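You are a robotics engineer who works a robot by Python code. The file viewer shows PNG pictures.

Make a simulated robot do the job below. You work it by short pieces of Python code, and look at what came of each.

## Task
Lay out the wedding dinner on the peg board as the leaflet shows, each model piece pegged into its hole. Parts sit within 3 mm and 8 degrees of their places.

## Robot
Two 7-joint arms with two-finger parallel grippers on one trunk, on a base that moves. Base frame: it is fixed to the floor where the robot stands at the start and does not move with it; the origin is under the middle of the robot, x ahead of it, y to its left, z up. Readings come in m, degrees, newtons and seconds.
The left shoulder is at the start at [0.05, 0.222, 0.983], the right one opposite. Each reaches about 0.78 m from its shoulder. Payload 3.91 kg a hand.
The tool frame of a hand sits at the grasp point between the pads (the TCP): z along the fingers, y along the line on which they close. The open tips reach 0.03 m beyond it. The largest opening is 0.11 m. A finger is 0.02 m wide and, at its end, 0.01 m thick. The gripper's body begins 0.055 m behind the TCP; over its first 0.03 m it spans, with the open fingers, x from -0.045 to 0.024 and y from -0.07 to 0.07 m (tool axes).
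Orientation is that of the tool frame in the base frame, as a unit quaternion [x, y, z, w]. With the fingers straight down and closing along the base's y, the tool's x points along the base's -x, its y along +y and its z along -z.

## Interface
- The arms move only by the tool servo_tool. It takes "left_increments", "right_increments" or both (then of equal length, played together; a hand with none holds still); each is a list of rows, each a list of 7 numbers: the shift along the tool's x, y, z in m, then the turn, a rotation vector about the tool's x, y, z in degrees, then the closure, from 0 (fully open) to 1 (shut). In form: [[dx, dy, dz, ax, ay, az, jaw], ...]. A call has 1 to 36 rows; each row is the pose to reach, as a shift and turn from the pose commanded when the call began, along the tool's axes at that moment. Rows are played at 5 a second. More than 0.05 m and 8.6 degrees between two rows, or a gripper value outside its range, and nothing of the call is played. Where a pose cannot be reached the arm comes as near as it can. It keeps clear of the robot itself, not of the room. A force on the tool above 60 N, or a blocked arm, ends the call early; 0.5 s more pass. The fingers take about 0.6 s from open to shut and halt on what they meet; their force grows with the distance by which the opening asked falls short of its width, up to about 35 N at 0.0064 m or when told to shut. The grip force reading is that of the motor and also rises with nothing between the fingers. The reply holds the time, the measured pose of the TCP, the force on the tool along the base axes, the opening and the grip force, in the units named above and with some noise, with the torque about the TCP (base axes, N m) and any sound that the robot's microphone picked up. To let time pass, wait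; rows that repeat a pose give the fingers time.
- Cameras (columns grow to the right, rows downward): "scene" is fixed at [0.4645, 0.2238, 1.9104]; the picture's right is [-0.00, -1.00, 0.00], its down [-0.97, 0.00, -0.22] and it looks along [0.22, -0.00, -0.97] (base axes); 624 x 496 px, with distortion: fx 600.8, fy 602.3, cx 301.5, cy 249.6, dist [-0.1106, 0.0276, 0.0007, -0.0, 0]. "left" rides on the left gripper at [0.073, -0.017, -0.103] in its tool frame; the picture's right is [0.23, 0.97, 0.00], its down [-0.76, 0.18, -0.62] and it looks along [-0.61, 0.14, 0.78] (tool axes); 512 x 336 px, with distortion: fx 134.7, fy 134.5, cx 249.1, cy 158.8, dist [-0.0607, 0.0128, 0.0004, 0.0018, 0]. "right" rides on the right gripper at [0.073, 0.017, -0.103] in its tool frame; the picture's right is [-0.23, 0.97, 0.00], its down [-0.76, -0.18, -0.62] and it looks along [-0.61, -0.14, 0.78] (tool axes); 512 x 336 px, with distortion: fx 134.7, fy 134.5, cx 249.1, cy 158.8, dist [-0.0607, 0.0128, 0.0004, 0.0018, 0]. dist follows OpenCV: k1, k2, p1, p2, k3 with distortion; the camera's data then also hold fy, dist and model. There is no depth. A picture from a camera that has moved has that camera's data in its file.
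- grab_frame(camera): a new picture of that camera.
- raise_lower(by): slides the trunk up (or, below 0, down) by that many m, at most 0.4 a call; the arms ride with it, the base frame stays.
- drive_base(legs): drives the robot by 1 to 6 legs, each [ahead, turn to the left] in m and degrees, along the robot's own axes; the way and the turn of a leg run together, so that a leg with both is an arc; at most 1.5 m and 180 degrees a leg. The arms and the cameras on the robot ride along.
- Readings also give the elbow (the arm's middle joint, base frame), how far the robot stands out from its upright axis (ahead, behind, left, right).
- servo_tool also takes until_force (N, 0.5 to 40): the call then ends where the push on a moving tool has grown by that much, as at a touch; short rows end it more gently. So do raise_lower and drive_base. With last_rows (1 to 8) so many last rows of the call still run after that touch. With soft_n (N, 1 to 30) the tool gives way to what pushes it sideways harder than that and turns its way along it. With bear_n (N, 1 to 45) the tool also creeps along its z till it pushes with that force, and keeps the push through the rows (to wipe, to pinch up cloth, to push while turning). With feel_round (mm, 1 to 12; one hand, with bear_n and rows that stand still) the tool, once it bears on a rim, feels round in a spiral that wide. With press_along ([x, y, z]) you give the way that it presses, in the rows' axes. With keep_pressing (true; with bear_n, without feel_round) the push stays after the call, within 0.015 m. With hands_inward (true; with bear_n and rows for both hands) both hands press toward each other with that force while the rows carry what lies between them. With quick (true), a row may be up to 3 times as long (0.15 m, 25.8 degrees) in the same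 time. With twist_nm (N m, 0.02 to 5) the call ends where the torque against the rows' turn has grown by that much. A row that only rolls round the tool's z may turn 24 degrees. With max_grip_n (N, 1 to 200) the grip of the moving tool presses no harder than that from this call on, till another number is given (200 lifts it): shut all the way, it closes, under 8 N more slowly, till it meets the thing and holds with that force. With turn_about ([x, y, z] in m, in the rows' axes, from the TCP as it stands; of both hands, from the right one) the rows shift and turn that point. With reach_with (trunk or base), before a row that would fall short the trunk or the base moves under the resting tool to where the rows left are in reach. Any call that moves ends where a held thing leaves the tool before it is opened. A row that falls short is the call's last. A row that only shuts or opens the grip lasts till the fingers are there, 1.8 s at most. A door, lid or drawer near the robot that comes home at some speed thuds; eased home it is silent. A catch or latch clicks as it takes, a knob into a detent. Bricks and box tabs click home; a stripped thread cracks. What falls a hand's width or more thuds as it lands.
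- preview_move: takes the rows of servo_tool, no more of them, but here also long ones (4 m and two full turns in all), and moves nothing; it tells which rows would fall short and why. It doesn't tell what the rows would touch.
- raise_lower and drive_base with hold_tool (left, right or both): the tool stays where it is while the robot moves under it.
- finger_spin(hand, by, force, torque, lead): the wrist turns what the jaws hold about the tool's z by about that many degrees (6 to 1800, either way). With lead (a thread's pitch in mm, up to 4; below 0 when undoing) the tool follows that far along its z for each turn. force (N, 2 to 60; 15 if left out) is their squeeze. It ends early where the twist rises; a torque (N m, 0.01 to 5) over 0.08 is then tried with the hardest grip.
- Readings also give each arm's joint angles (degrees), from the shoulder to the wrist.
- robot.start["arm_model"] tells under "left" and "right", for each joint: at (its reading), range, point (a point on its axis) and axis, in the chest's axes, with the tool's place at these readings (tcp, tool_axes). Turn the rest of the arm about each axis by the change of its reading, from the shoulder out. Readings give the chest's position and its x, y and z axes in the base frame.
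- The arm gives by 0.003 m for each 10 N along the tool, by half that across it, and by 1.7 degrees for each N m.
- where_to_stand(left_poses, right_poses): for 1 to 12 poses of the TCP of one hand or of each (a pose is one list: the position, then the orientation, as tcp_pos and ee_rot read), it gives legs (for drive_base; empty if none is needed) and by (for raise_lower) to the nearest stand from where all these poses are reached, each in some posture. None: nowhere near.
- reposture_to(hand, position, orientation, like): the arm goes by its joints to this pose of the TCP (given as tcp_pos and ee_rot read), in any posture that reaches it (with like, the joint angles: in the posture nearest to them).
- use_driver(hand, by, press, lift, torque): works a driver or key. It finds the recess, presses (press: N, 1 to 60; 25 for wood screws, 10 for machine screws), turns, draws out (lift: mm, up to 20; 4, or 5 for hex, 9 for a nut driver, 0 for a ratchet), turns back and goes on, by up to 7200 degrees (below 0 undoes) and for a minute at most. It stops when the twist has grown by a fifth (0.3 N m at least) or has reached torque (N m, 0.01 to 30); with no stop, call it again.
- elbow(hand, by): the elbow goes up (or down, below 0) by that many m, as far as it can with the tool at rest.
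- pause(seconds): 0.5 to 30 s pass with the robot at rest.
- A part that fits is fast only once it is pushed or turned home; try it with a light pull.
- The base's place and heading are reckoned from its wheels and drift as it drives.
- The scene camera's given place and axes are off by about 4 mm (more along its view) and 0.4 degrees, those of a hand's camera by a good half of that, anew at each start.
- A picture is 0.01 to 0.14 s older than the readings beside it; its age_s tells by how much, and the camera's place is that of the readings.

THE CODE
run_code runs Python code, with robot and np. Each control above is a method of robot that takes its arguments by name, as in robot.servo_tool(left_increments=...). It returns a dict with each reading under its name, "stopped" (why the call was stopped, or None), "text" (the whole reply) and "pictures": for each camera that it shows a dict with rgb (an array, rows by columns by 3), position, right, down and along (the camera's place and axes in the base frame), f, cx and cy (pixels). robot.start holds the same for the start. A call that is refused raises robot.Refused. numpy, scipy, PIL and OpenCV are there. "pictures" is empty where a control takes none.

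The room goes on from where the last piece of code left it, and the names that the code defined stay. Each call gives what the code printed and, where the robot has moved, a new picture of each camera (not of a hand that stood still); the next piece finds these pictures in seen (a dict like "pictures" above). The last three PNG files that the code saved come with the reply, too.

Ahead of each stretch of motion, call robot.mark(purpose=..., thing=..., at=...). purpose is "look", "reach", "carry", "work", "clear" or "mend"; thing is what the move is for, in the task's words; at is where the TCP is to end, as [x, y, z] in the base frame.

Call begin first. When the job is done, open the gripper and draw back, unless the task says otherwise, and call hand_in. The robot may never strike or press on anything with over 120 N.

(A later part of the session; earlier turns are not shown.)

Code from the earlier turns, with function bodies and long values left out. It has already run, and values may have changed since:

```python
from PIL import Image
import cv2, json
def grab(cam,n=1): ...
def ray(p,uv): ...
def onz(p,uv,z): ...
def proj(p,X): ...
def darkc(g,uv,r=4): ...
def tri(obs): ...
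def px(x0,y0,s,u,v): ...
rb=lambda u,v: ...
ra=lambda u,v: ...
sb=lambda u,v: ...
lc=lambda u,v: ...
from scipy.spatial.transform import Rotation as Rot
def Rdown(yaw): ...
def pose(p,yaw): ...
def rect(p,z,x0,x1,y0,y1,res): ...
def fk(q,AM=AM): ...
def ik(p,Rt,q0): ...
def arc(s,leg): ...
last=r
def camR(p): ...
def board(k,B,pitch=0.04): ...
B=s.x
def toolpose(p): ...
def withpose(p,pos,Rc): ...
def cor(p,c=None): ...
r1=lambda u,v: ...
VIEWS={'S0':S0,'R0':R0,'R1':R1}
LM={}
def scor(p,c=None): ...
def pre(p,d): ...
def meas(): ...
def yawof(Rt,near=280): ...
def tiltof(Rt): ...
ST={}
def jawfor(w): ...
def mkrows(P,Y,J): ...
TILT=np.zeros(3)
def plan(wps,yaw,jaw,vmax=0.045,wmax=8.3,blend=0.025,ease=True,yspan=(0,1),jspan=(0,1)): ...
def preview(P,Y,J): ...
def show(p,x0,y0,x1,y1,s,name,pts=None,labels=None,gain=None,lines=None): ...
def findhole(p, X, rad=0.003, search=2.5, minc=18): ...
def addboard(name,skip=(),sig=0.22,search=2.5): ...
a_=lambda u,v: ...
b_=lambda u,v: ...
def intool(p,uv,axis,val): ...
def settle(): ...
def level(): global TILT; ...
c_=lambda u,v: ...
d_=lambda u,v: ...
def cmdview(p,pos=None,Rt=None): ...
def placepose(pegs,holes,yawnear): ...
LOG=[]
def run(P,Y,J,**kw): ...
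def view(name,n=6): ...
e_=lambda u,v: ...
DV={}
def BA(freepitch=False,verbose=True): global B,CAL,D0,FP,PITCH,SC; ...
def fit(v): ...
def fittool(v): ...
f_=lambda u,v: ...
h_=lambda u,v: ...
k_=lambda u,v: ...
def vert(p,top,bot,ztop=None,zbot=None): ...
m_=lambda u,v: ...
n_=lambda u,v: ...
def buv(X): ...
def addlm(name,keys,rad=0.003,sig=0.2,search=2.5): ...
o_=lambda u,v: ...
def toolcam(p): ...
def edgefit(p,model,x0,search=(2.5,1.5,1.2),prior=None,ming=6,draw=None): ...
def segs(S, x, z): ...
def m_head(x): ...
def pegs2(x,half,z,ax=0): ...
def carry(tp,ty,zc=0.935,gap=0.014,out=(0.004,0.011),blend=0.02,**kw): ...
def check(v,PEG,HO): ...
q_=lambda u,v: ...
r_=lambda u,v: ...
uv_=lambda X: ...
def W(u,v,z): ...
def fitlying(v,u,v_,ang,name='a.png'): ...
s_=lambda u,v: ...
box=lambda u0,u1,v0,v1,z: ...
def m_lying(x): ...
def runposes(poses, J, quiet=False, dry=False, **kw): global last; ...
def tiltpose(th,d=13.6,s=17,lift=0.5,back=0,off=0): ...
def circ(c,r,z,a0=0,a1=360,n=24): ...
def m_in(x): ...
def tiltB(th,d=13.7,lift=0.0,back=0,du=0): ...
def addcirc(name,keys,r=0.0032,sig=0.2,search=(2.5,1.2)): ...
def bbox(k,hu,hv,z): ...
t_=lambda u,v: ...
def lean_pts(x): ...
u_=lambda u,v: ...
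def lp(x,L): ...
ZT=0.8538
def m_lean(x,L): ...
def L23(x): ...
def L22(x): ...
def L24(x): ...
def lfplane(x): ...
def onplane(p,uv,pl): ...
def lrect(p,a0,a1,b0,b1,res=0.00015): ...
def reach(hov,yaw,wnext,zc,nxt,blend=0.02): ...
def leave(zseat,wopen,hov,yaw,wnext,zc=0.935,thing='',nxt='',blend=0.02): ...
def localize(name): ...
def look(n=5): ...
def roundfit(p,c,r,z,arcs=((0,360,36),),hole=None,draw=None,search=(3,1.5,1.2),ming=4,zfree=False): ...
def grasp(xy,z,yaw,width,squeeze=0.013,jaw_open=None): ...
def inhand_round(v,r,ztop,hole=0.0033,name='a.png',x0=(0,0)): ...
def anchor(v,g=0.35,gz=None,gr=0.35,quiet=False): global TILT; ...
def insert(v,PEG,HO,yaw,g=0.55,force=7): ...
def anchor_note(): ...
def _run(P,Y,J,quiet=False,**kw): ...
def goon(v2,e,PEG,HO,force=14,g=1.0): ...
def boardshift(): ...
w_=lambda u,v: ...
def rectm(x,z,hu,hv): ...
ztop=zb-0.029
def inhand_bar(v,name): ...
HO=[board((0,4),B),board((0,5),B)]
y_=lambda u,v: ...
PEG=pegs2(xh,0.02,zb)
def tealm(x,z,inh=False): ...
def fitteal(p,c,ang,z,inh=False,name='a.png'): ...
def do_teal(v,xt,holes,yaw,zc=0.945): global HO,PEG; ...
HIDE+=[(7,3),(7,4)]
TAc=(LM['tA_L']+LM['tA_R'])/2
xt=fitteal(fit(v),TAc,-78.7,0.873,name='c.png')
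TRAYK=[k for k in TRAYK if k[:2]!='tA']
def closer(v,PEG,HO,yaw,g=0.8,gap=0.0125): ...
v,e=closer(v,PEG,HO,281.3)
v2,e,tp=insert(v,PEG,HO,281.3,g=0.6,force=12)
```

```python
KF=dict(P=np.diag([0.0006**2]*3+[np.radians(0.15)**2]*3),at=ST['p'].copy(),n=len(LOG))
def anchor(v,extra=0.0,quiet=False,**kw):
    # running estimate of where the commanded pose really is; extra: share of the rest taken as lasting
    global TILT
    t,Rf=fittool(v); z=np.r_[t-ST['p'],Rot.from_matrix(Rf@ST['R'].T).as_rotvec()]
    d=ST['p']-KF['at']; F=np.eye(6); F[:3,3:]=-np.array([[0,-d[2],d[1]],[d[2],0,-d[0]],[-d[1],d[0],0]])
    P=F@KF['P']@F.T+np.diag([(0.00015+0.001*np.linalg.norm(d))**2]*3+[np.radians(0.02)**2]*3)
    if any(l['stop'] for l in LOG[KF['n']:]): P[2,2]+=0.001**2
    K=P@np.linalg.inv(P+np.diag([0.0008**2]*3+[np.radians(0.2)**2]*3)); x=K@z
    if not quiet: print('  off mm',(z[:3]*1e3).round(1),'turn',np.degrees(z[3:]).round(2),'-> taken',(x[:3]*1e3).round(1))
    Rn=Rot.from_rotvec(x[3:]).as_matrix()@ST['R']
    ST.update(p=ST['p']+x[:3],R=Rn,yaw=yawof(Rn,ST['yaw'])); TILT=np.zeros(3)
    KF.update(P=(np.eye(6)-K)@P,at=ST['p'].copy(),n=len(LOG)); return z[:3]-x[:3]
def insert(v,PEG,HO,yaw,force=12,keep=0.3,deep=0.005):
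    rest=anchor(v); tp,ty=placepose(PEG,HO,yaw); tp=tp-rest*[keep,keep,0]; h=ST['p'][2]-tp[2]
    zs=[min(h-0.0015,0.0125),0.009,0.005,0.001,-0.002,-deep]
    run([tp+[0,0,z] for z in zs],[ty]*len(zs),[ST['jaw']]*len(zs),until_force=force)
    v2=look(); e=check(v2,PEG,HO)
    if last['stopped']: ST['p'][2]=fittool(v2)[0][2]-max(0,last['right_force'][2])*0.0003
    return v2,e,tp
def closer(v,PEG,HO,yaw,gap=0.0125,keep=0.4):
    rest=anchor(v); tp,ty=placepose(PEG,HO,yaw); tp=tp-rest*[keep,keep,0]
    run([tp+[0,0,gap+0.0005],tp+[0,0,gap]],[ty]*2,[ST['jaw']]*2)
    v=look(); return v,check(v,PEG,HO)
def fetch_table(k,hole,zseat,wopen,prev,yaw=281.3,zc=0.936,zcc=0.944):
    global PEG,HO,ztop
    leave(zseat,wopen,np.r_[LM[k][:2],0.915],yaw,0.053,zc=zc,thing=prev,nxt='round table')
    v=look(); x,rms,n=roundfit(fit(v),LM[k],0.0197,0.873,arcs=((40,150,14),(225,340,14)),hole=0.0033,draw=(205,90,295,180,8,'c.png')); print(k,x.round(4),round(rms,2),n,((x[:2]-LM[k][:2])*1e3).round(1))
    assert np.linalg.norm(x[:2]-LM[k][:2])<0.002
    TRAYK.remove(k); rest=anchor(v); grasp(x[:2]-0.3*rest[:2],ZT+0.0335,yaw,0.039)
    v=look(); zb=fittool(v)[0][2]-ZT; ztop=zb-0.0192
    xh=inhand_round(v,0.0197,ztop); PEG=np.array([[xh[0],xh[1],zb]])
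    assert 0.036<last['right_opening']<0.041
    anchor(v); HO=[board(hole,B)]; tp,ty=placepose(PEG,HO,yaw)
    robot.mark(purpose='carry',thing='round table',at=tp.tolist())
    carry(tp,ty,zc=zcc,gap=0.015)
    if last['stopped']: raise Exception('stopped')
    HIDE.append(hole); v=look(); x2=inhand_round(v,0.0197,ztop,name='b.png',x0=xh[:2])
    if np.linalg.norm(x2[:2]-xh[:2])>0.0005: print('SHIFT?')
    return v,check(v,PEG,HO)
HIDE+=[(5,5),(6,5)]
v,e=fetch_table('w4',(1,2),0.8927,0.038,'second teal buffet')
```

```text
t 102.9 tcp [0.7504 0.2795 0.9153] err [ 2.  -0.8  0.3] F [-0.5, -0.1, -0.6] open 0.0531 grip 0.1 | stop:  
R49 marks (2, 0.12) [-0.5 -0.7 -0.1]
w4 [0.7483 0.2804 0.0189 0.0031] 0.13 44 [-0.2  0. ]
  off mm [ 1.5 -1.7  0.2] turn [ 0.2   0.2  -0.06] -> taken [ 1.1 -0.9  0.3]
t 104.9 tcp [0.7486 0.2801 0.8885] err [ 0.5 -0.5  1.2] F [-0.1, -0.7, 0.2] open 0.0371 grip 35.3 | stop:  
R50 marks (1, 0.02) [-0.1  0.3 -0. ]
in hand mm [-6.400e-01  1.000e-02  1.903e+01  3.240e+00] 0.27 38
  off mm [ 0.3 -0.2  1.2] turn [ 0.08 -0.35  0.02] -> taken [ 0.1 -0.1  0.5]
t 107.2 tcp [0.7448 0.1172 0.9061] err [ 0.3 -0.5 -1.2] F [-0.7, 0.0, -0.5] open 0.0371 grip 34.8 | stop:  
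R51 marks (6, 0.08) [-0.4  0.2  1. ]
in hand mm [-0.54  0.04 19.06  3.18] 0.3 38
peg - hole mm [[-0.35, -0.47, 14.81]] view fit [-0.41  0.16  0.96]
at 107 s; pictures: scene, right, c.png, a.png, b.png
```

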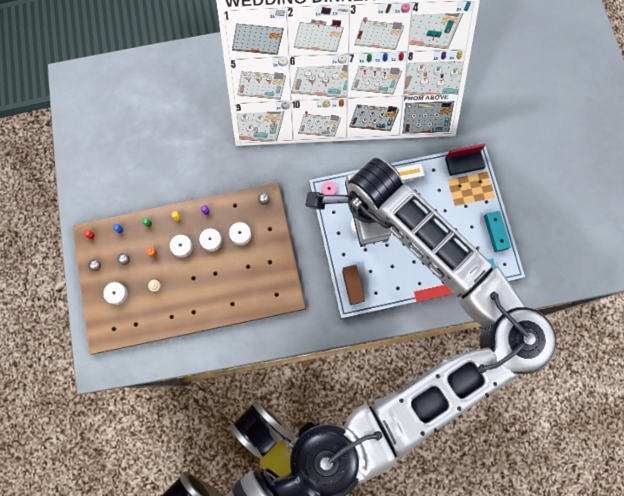

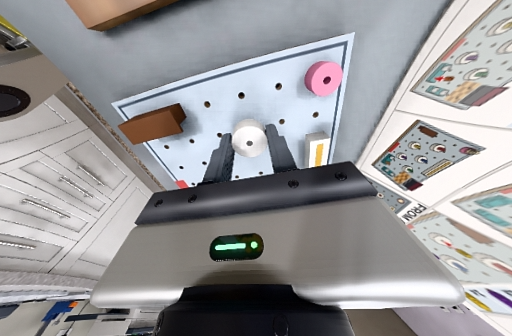

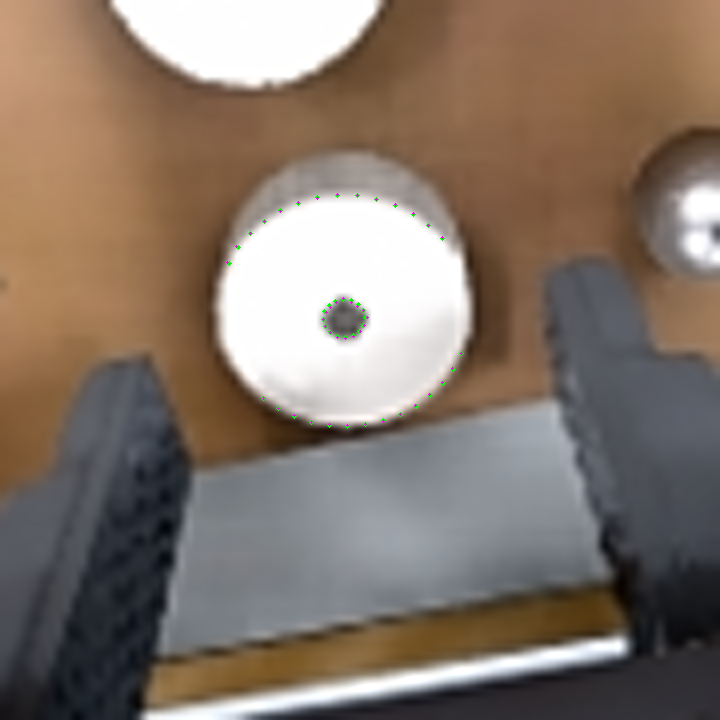

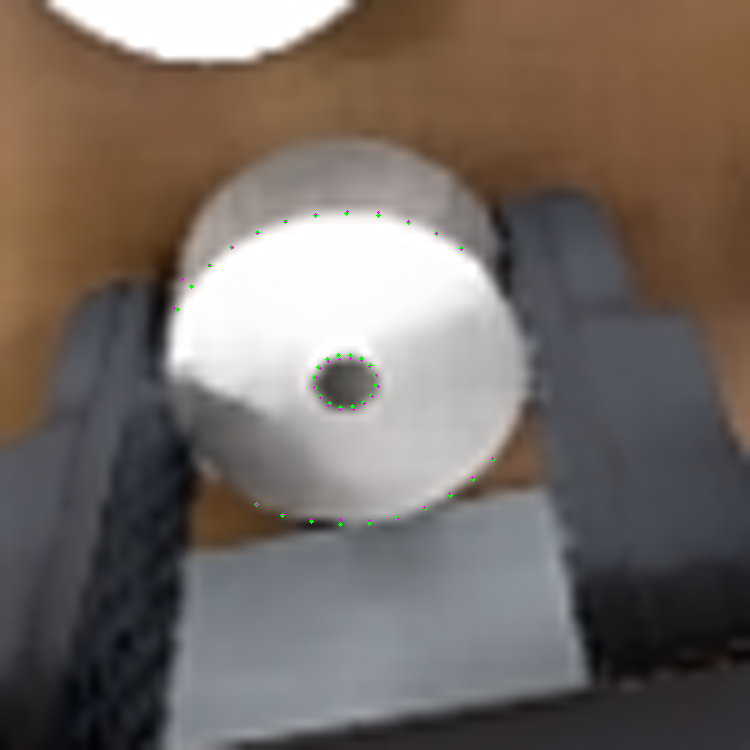

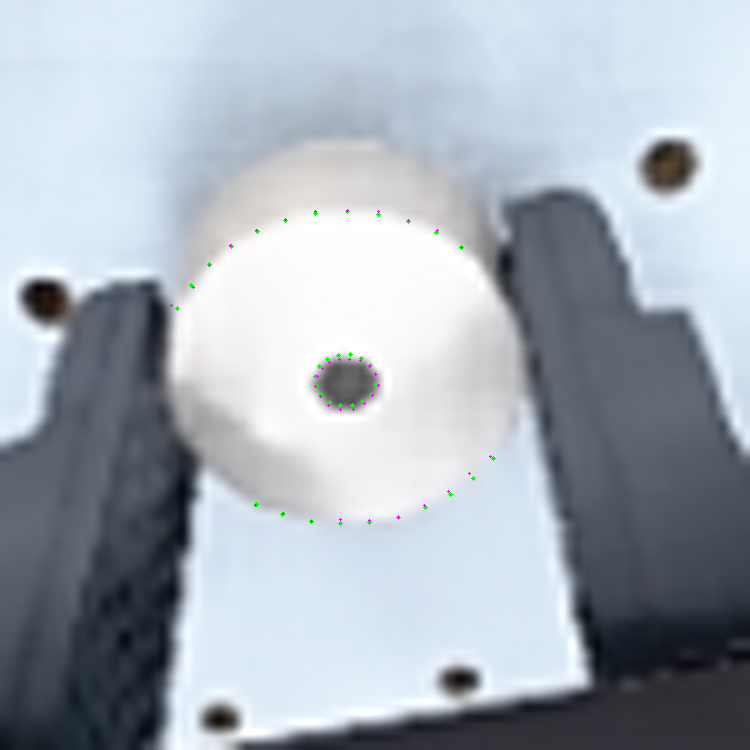

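```python
def seat(v,e,PEG,HO,yaw,force=12):
    if np.abs(e[:,:2]).max()>0.0024: v,e=closer(v,PEG,HO,yaw)
    v2,e,tp=insert(v,PEG,HO,yaw,force=force)
    if 0.0015<e[:,2].mean()<0.0085 and np.abs(e[:,:2]).max()<0.0015: v2,e=goon(v2,e,PEG,HO,g=0.7)
    assert e[:,2].mean()<0.0015 and last['right_force'][2]>1, 'not seated'
    return float(fittool(v2)[0][2])
zs=seat(v,e,PEG,HO,281.3)
v,e=fetch_table('w3',(3,2),zs,0.050,'round table')
```

```text
off mm [-0.2 -0.5 -0.2] turn [-0.    0.19  0.07] -> taken [-0.1 -0.2 -0.1]
t 108.8 tcp [0.7452 0.1183 0.8985] err [ 0.6  0.5 11.2] F [-1.1, -0.9, -1.3] open 0.0371 grip 34.7 | stop: stopped in row 6 (right hand): the force on the tool changed by as much as was asked; the  
R52 marks (7, 0.11) [-0.3 -0.4 -0.6]
peg - hole mm [[0.43, 0.15, 5.52]] view fit [-0.28 -0.38 -0.65]
t 109.7 tcp [0.7442 0.1175 0.8918] err [-0.1 -0.2  2.4] F [0.0, -2.3, 5.3] open 0.0371 grip 35.3 | stop:  
R53 marks (7, 0.21) [ 0.3  0.3 -0.3]
peg - hole mm [[0.35, 0.09, -0.83]] view fit [ 0.31  0.27 -0.28]
t 112.3 tcp [0.7385 0.334  0.9162] err [0.6 0.7 1.2] F [-0.2, 0.1, -0.5] open 0.0529 grip 0.0 | stop:  
R54 marks (2, 0.06) [ 0.3  0.6 -0.1]
w3 [0.7379 0.3335 0.0188 0.0031] 0.15 44 [0.  0.2]
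  off mm [1.1 1.4 1. ] turn [-0.29 -0.08 -0.12] -> taken [0.4 0.5 0.6]
t 114.2 tcp [0.7382 0.3329 0.887 ] err [ 0.4 -0.3 -0.3] F [-0.1, 0.1, -1.1] open 0.0371 grip 34.8 | stop:  
R55 marks (1, 0.02) [ 0.2  0.2 -0.1]
in hand mm [ 0.03 -0.03 18.95  3.22] 0.27 38
  off mm [ 0.7 -0.1 -0.4] turn [ 0.08 -0.05  0.27] -> taken [ 0.2 -0.  -0.2]
t 117.0 tcp [0.7611 0.0376 0.904 ] err [ 0.8 -1.1 -1.8] F [-0.3, 0.2, 0.2] open 0.0371 grip 35.0 | stop:  
R56 marks (11, 0.08) [-0.1  0.5  0.8]
in hand mm [ 0.25  0.06 18.87  3.15] 0.29 38
peg - hole mm [[0.59, -0.48, 13.91]] view fit [-0.09  0.48  0.78]
at 117 s; pictures: scene, right, c.png, a.png, b.png
```

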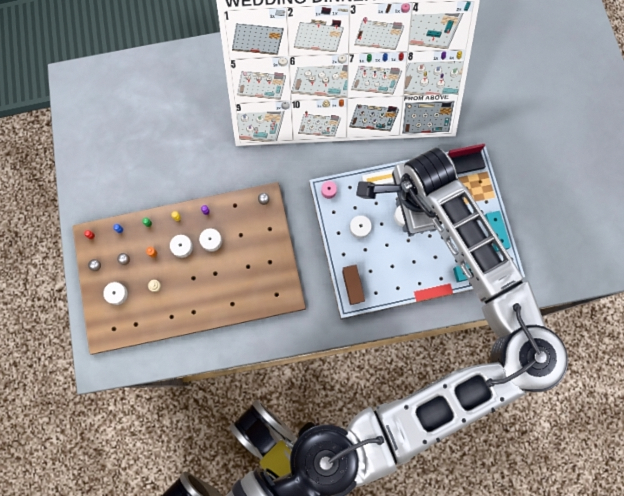

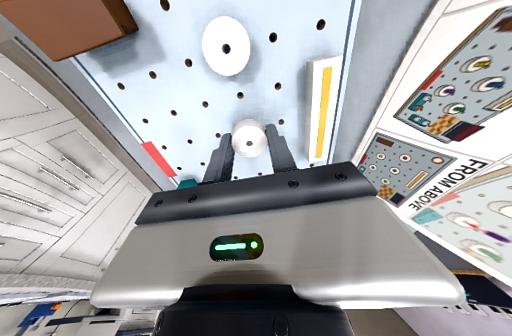

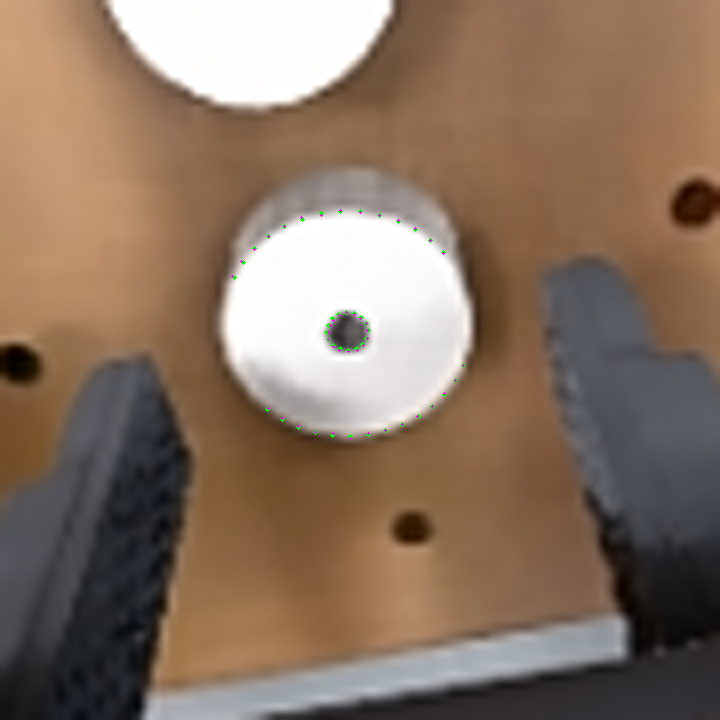

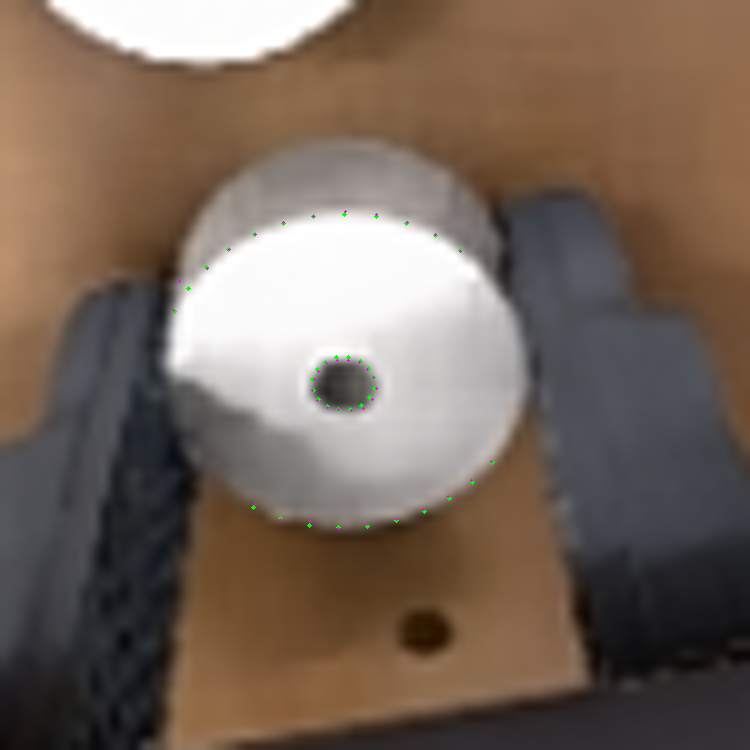

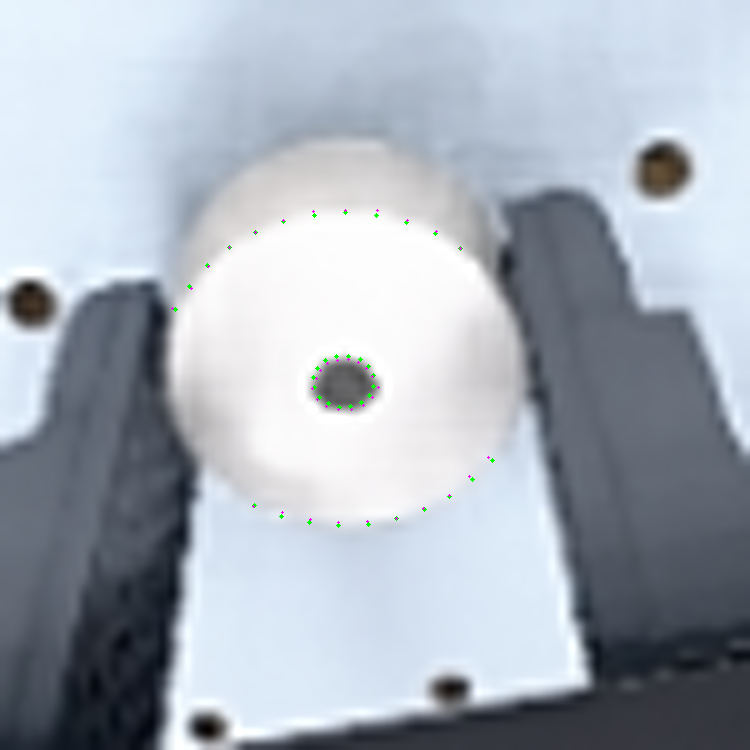

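```python
_ins=insert
def insert(v,PEG,HO,yaw,**kw):
    v2,e,tp=_ins(v,PEG,np.array(HO)-[0.0003,0,0],yaw,**kw); return v2,e-[0.0003,0,0],tp
zs=seat(v,e,PEG,HO,281.3)
v,e=fetch_table('w2',(5,2),zs,0.050,'round table')
```

```text
off mm [ 0.5 -0.5 -1.1] turn [ 0.11 -0.08  0.26] -> taken [ 0.3 -0.2 -0.5]
t 119.1 tcp [0.7595 0.0393 0.8921] err [-0.4  0.6  6.3] F [1.7, 0.1, 2.1] open 0.0371 grip 34.5 | stop: stopped in row 6 (right hand): the force on the tool changed by as much as was asked; the  
R57 marks (13, 0.16) [ 0.1 -0.2 -1.1]
peg - hole mm [[-0.26, 0.46, 0.21]] view fit [ 0.09 -0.17 -1.13]
t 122.8 tcp [0.7273 0.3852 0.9151] err [-0.4 -1.   0.1] F [0.0, -0.3, -0.1] open 0.053 grip 0.1 | stop:  
R58 marks (2, 0.03) [ 0.4  0.  -0.1]
w2 [0.7276 0.3864 0.019  0.003 ] 0.14 44 [-0.   0.1]
  off mm [ 0.1 -1.  -0.1] turn [-0.05 -0.17  0.18] -> taken [ 0.  -0.4 -0. ]
t 124.8 tcp [0.7272 0.3871 0.888 ] err [-0.4  0.6  0.7] F [1.0, 0.0, -1.1] open 0.0369 grip 35.1 | stop:  
R59 marks (1, 0.04) [ 0.6 -0.1 -0. ]
in hand mm [-1.03 -0.16 19.1   3.3 ] 0.25 38
  off mm [0.3 0.4 0.7] turn [-0.09 -0.15  0.12] -> taken [0.1 0.1 0.3]
t 128.2 tcp [ 0.7761 -0.0385  0.9057] err [ 0.3  0.2 -1.1] F [-0.2, -0.4, -0.4] open 0.0369 grip 35.0 | stop:  
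R60 marks (11, 0.08) [-0.9  0.9  0.1]
in hand mm [-0.94 -0.09 19.06  3.28] 0.25 38
peg - hole mm [[-0.62, 1.31, 13.91]] view fit [-0.93  0.88  0.14]
at 128 s; pictures: scene, right, c.png, a.png, b.png
```

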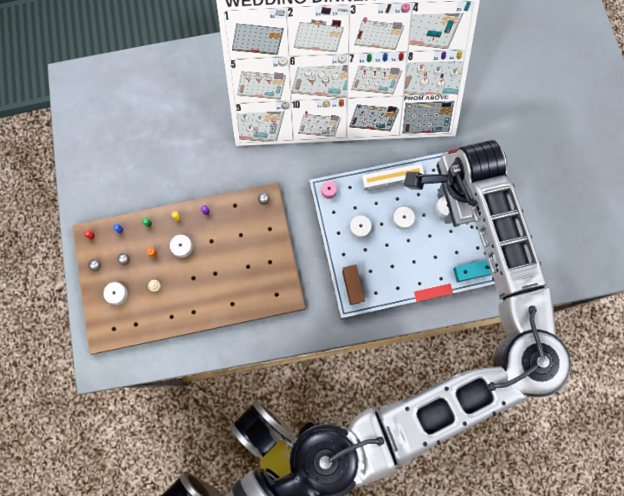

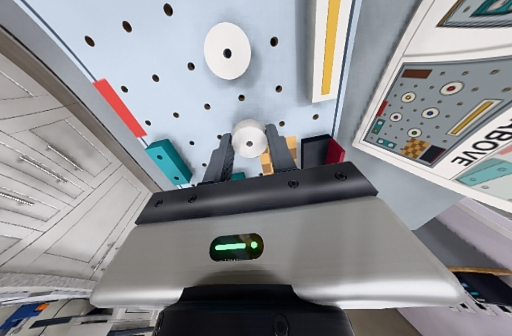

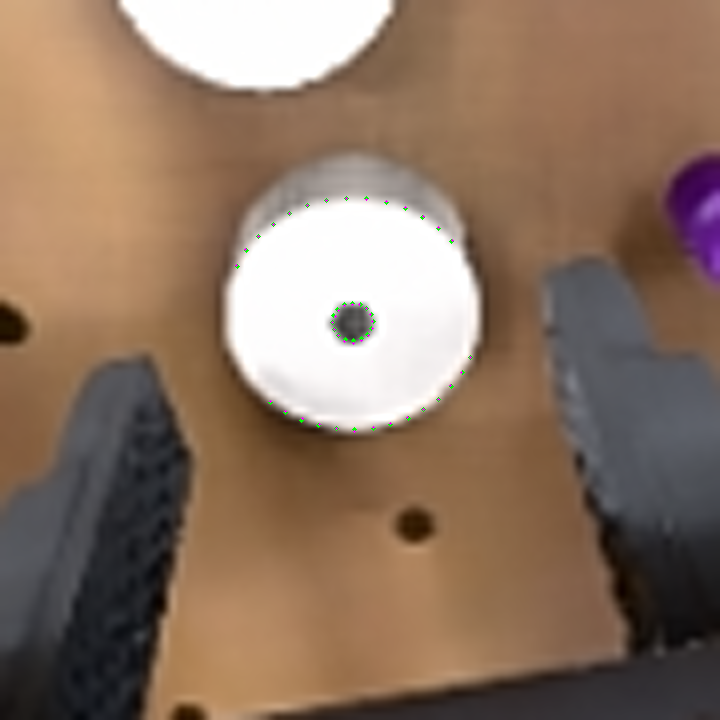

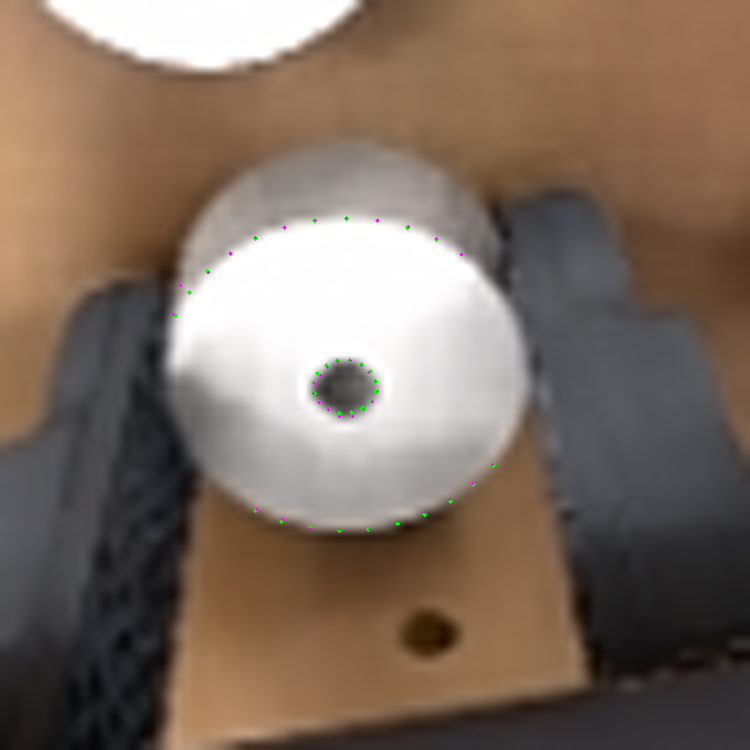

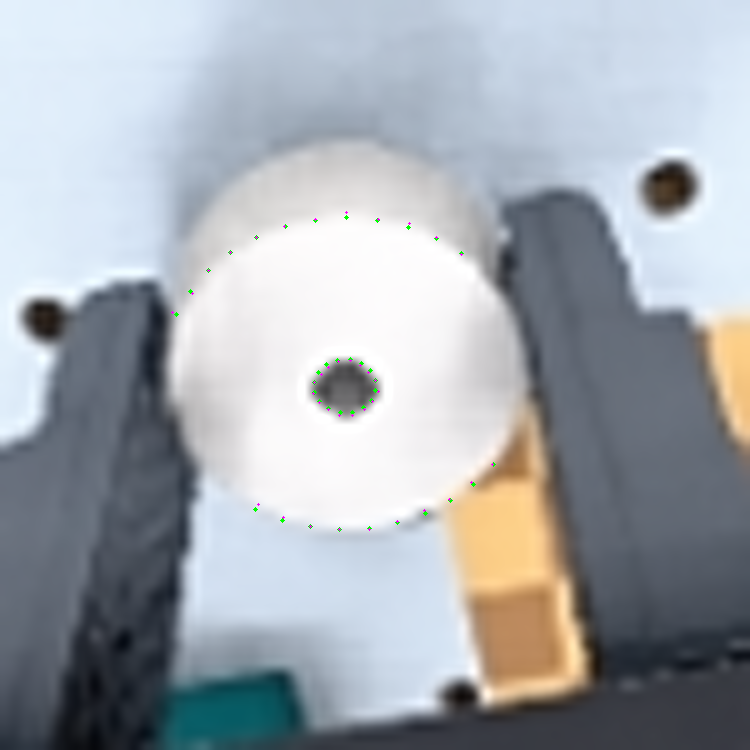

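```python
zs=seat(v,e,PEG,HO,281.3)
v,e=fetch_table('w1',(2,4),zs,0.050,'round table',zcc=0.948)
```

```text
off mm [-0.7  1.3 -1.1] turn [ 0.05 -0.05  0.11] -> taken [-0.3  0.6 -0.6]
t 129.7 tcp [ 0.7762 -0.039   0.8907] err [ 0.6 -0.   3.9] F [-0.6, -1.0, 9.8] open 0.0369 grip 35.5 | stop:  
R61 marks (11, 0.08) [-1.  -0.2 -0.3]
peg - hole mm [[-0.4, -0.38, -1.42]] view fit [-1.01 -0.17 -0.3 ]
t 133.6 tcp [0.7175 0.4388 0.9168] err [ 0.1 -0.5  1.8] F [-0.2, 0.5, -0.1] open 0.052 grip 0.2 | stop:  
R62 marks (1, 0.04) [ 0.1  0.4 -0.2]
w1 [0.7175 0.4397 0.0189 0.0029] 0.16 44 [0.1 0.4]
  off mm [ 0.2 -0.   1.5] turn [-0.15 -0.07 -0.12] -> taken [ 0.1 -0.   0.8]
t 135.3 tcp [0.7179 0.4396 0.8872] err [ 0.5 -0.1 -0.1] F [-0.8, 0.4, 1.8] open 0.0368 grip 35.0 | stop:  
R63 marks 0 [0. 0. 0.]
in hand mm [2.800e-01 1.000e-02 1.896e+01 3.140e+00] 0.2 38
  off mm [ 0.5 -0.1 -0.1] turn [-0.25 -0.06 -0.08] -> taken [ 0.2 -0.  -0.1]
t 138.5 tcp [0.6747 0.0618 0.9066] err [ 0.6 -0.2  0.5] F [0.8, -0.3, 0.4] open 0.0367 grip 34.8 | stop:  
R64 marks (11, 0.08) [-0.2  0.1 -0.5]
in hand mm [ 0.46  0.02 19.18  3.02] 0.33 37
peg - hole mm [[0.15, -0.3, 15.0]] view fit [-0.16  0.06 -0.52]
at 138 s; pictures: scene, right, c.png, a.png, b.png
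```

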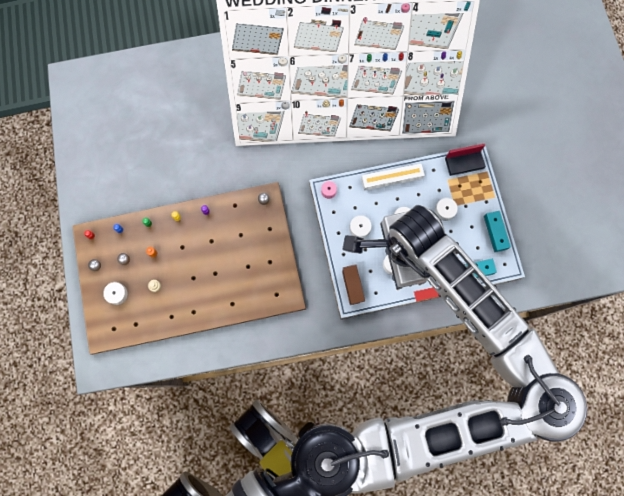

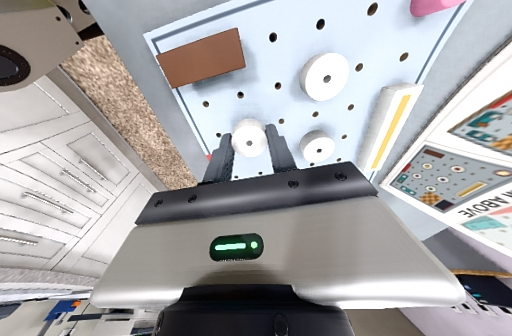

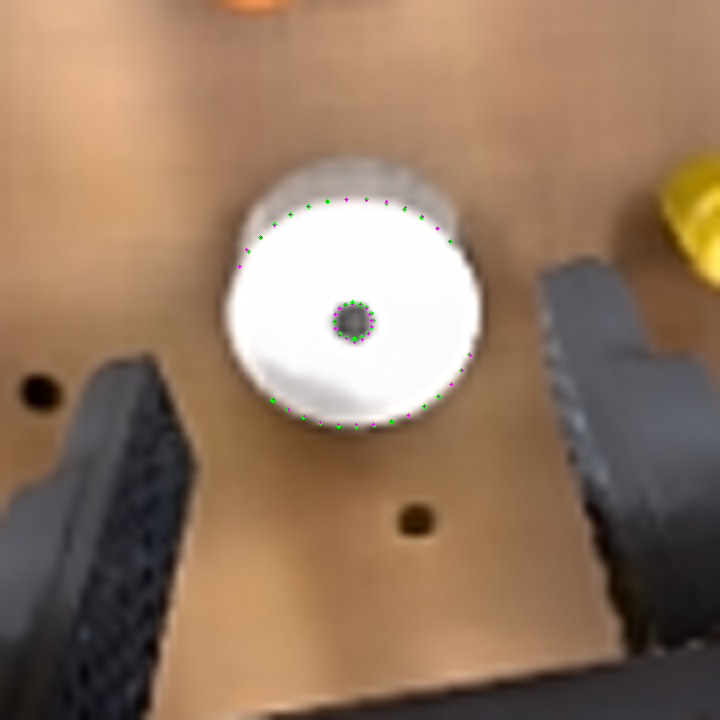

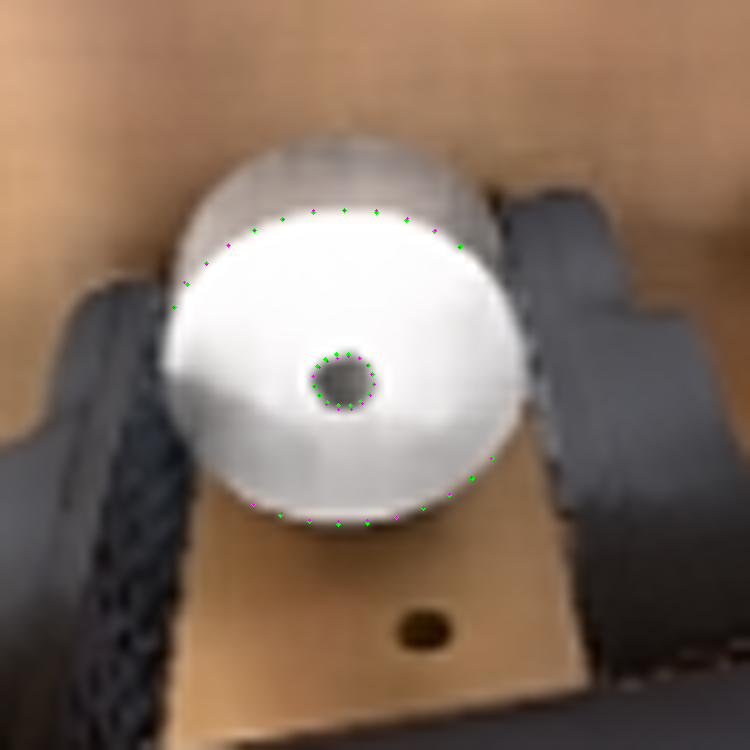

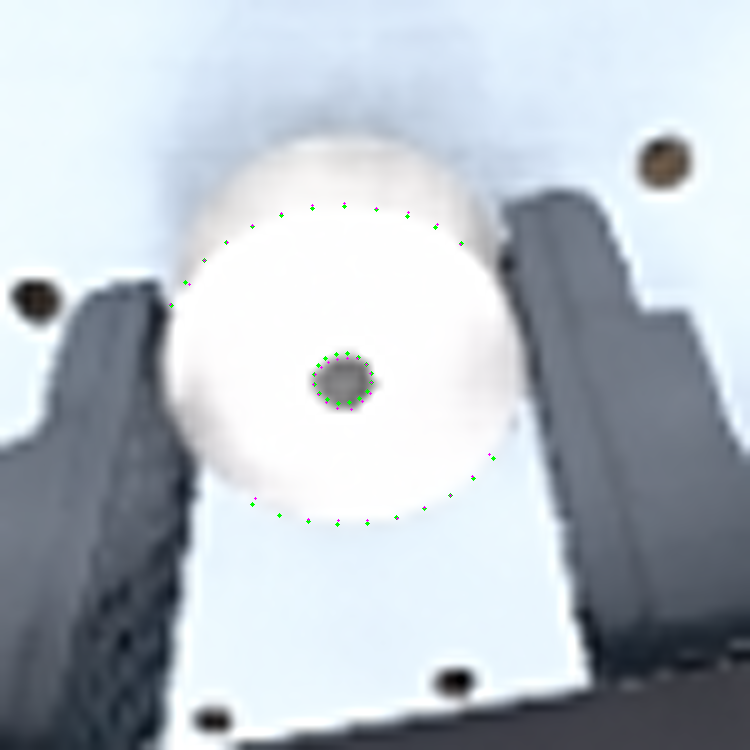

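```python
zs=seat(v,e,PEG,HO,281.3)
v,e=fetch_table('w0',(4,4),zs,0.050,'round table',zc=0.942,zcc=0.948)
```

```text
off mm [ 0.2 -0.2  0. ] turn [-0.11  0.09  0.01] -> taken [ 0.1 -0.1  0. ]
t 140.4 tcp [0.6747 0.0616 0.8912] err [ 1.  -0.5  5.1] F [-0.7, 0.2, 2.2] open 0.0367 grip 35.1 | stop: stopped in row 6 (right hand): the force on the tool changed by as much as was asked; the  
R65 marks (11, 0.1) [-0.5  0.3 -0.7]
peg - hole mm [[0.43, -0.22, -0.54]] view fit [-0.46  0.34 -0.66]
t 144.5 tcp [0.6335 0.5558 0.9188] err [0.  0.8 3.8] F [-0.7, 0.7, -0.2] open 0.0524 grip 0.0 | stop:  
R66 marks (1, 0.06) [ 0.7 -0.  -0. ]
w0 [0.6335 0.5551 0.0192 0.003 ] 0.23 44 [0.  0.1]
  off mm [0.9 0.8 3.8] turn [-0.02  0.07  0.26] -> taken [0.4 0.4 2.8]
t 146.3 tcp [0.6335 0.5547 0.8857] err [ 0.2 -0.3 -1.6] F [0.0, 0.0, 0.8] open 0.0373 grip 35.0 | stop:  
R67 marks 0 [0. 0. 0.]
in hand mm [ 1.19  0.03 18.99  3.14] 0.23 38
  off mm [ 0.2 -0.3 -1.6] turn [0.22 0.13 0.11] -> taken [ 0.  -0.1 -0.7]
t 150.5 tcp [ 0.6883 -0.0163  0.9025] err [-1.5  1.  -2.1] F [0.2, -1.2, 0.1] open 0.0373 grip 34.5 | stop:  
R68 marks (12, 0.26) [-0.  -0.5 -0.2]
in hand mm [ 1.28  0.11 18.98  3.09] 0.27 38
peg - hole mm [[-1.43, 0.53, 12.74]] view fit [-0.01 -0.49 -0.22]
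at 151 s; pictures: scene, right, c.png, a.png, b.png
```

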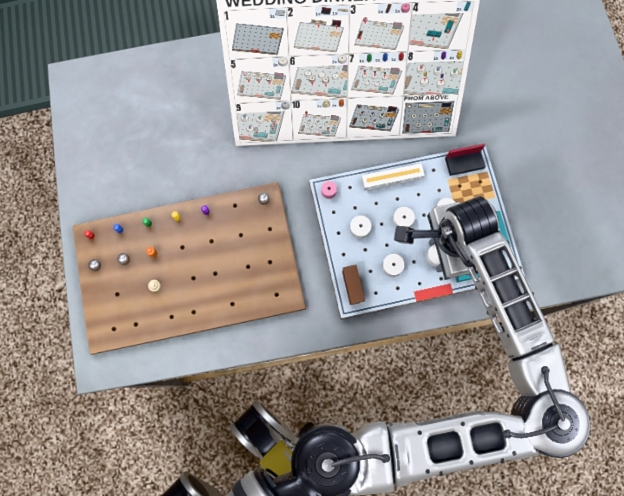

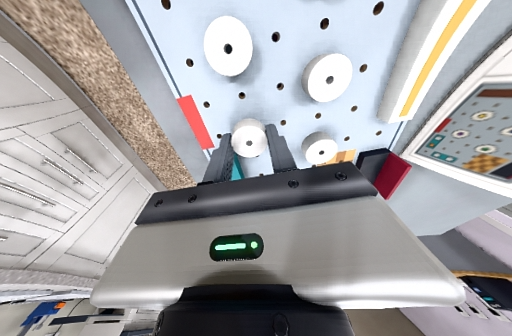

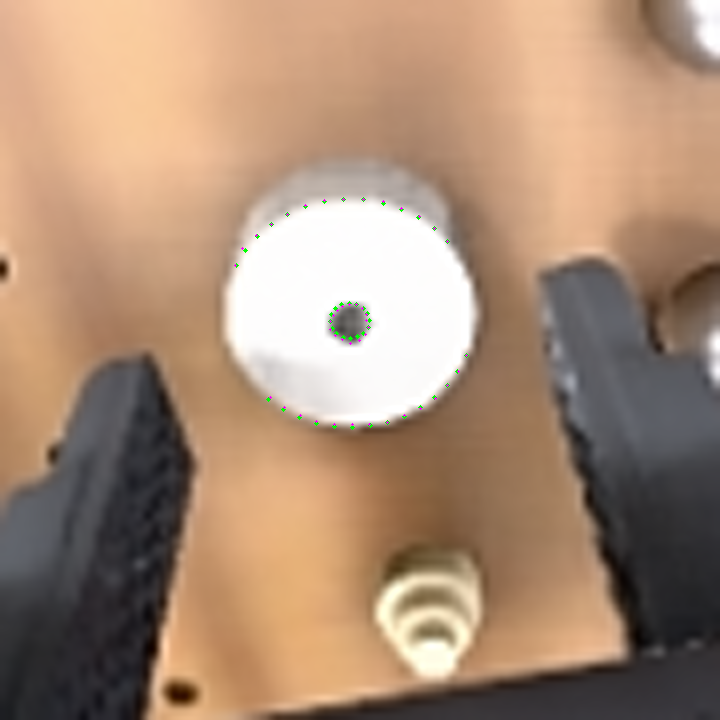

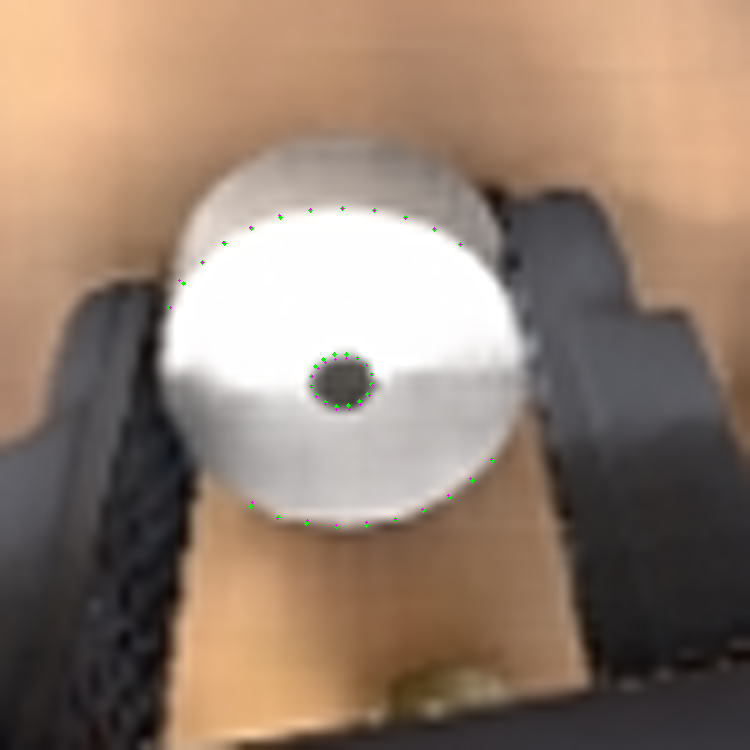

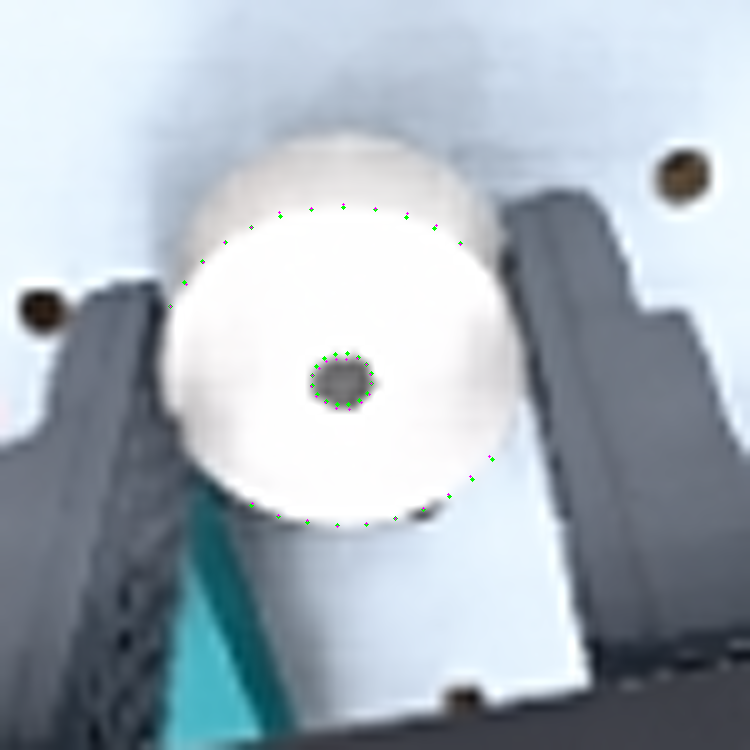

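```python
zs=seat(v,e,PEG,HO,281.3)
PK=LM['pink'].copy(); du=np.array([LM['w4']-LM['w1']])[0]/3; du[2]=0; print(du)
SM={n:np.r_[(PK+du*i)[:2],ZT] for n,i in dict(dome0=1,purple=-1,yellow=-2,green=-3,blue=-4,red=-5).items()}
SM.update({n:np.r_[(LM['w1']+du*i)[:2],ZT] for n,i in dict(orange=-1,dome1=-2,dome2=-3).items()}); SM['cake']=np.r_[LM['cake'][:2],ZT]
print({k:x.round(4).tolist() for k,x in SM.items()})
def tile(v,X,h=0.012,size=56,s=7,marks=(0,0.01,0.02,0.03)):
    p=fit(v); c=proj(p,X+[0,0,h])[0]; x0=int(np.clip(c[0]-size/2,0,512-size)); y0=int(np.clip(c[1]-size/2,0,336-size))
    a=show(p,x0,y0,x0+size,y0+size,s,None,[X+[0,0,z] for z in marks]); cv2.putText(a,v,(5,15),0,0.5,(255,255,255),1); return a
def best(X,upto,n=4):
    L=[]
    for v in VIEWS:
        if v[0]=='R' and v!='R0' and (v in DV) and int(v[1:])<=upto:
            p=fit(v); c=proj(p,X+[0,0,0.012])[0]; d=X-p['position']
            if d@p['along']>0.04 and 25<c[0]<490 and 22<c[1]<160 and not(195<c[0]<320 and c[1]>118): L.append((np.linalg.norm(d)*(0.5+0.8*abs(d[2])/np.linalg.norm(d)),v))
    return [v for _,v in sorted(L)[:n]]
Image.fromarray(np.vstack([np.hstack([tile(v,SM[k]) for v in best(SM[k],70)]) for k in('purple','yellow','green')])).save('a.png')
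Image.fromarray(np.vstack([np.hstack([tile(v,SM[k]) for v in best(SM[k],70)]) for k in('dome0','dome1','orange')])).save('b.png')
Image.fromarray(np.vstack([np.hstack([tile(v,SM[k]) for v in best(SM[k],70)]) for k in('cake','blue','dome2')])).save('c.png')
```

```text
off mm [-1.3  0.5 -2.3] turn [0.11 0.22 0.19] -> taken [-0.7  0.2 -1.5]
t 152.6 tcp [ 0.6906 -0.0186  0.8903] err [ 1.  -1.2  5.7] F [0.3, 0.1, 2.3] open 0.0373 grip 35.3 | stop: stopped in row 6 (right hand): the force on the tool changed by as much as was asked; the  
R69 marks (11, 0.09) [-0.8  0.9 -0.5]
peg - hole mm [[0.03, -0.21, 0.08]] view fit [-0.8   0.89 -0.53]
[ 0.01033701 -0.05298346  0.        ]
{'dome0': [0.8042, 0.2914, 0.8538], 'purple': [0.7835, 0.3973, 0.8538], 'yellow': [0.7732, 0.4503, 0.8538], 'green': [0.7628, 0.5033, 0.8538], 'blue': [0.7525, 0.5563, 0.8538], 'red': [0.7422, 0.6093, 0.8538], 'orange': [0.7071, 0.4923, 0.8538], 'dome1': [0.6967, 0.5453, 0.8538], 'dome2': [0.6864, 0.5983, 0.8538], 'cake': [0.6459, 0.4863, 0.8538]}
Traceback (most recent call last):
  File "code72", line 17, in <module>
    Image.fromarray(np.vstack([np.hstack([tile(v,SM[k]) for v in best(SM[k],70)]) for k in('purple','yellow','green')])).save('a.png')
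                    ~~~~~~~~~^^^^^^^^^^^^^^^^^^^^^^^^^^^^^^^^^^^^^^^^^^^^^^^^^^^^^^^^^^^^^^^^^^^^^^^^^^^^^^^^^^^^^^^^^^
ValueError: all the input array dimensions except for the concatenation axis must match exactly, but along dimension 1, the array at index 0 has size 1568 and the array at index 2 has size 1176
at 153 s; pictures: scene, right
```

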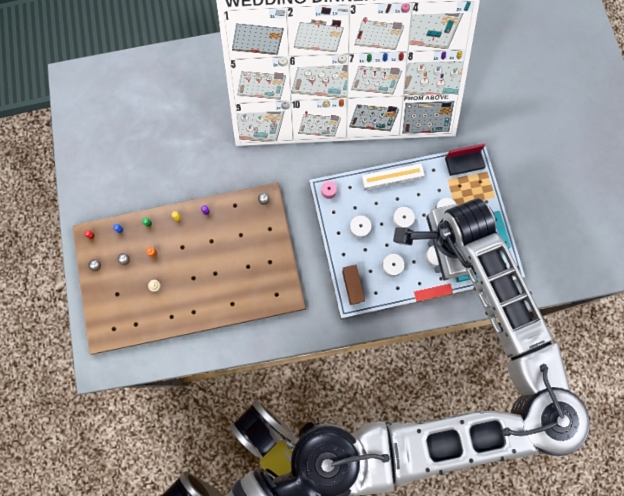

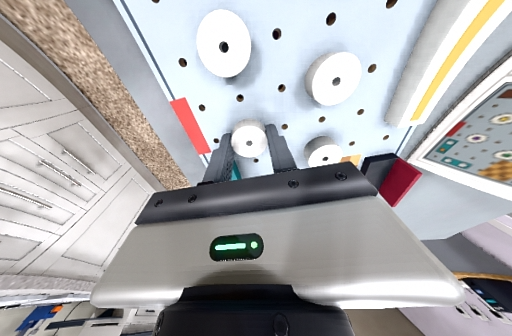

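```python
def sheet(keys,name):
    rows=[]
    for k in keys:
        T_=[tile(v,SM[k]) for v in best(SM[k],70)]; T_+=[np.zeros((392,392,3),np.uint8)]*(4-len(T_)); rows.append(np.hstack(T_))
    Image.fromarray(np.vstack(rows)).save(name)
sheet(('purple','yellow','green'),'a.png'); sheet(('dome0','dome1','orange'),'b.png'); sheet(('cake','blue','dome2'),'c.png')
```

```text
at 153 s; pictures: a.png, b.png, c.png
```

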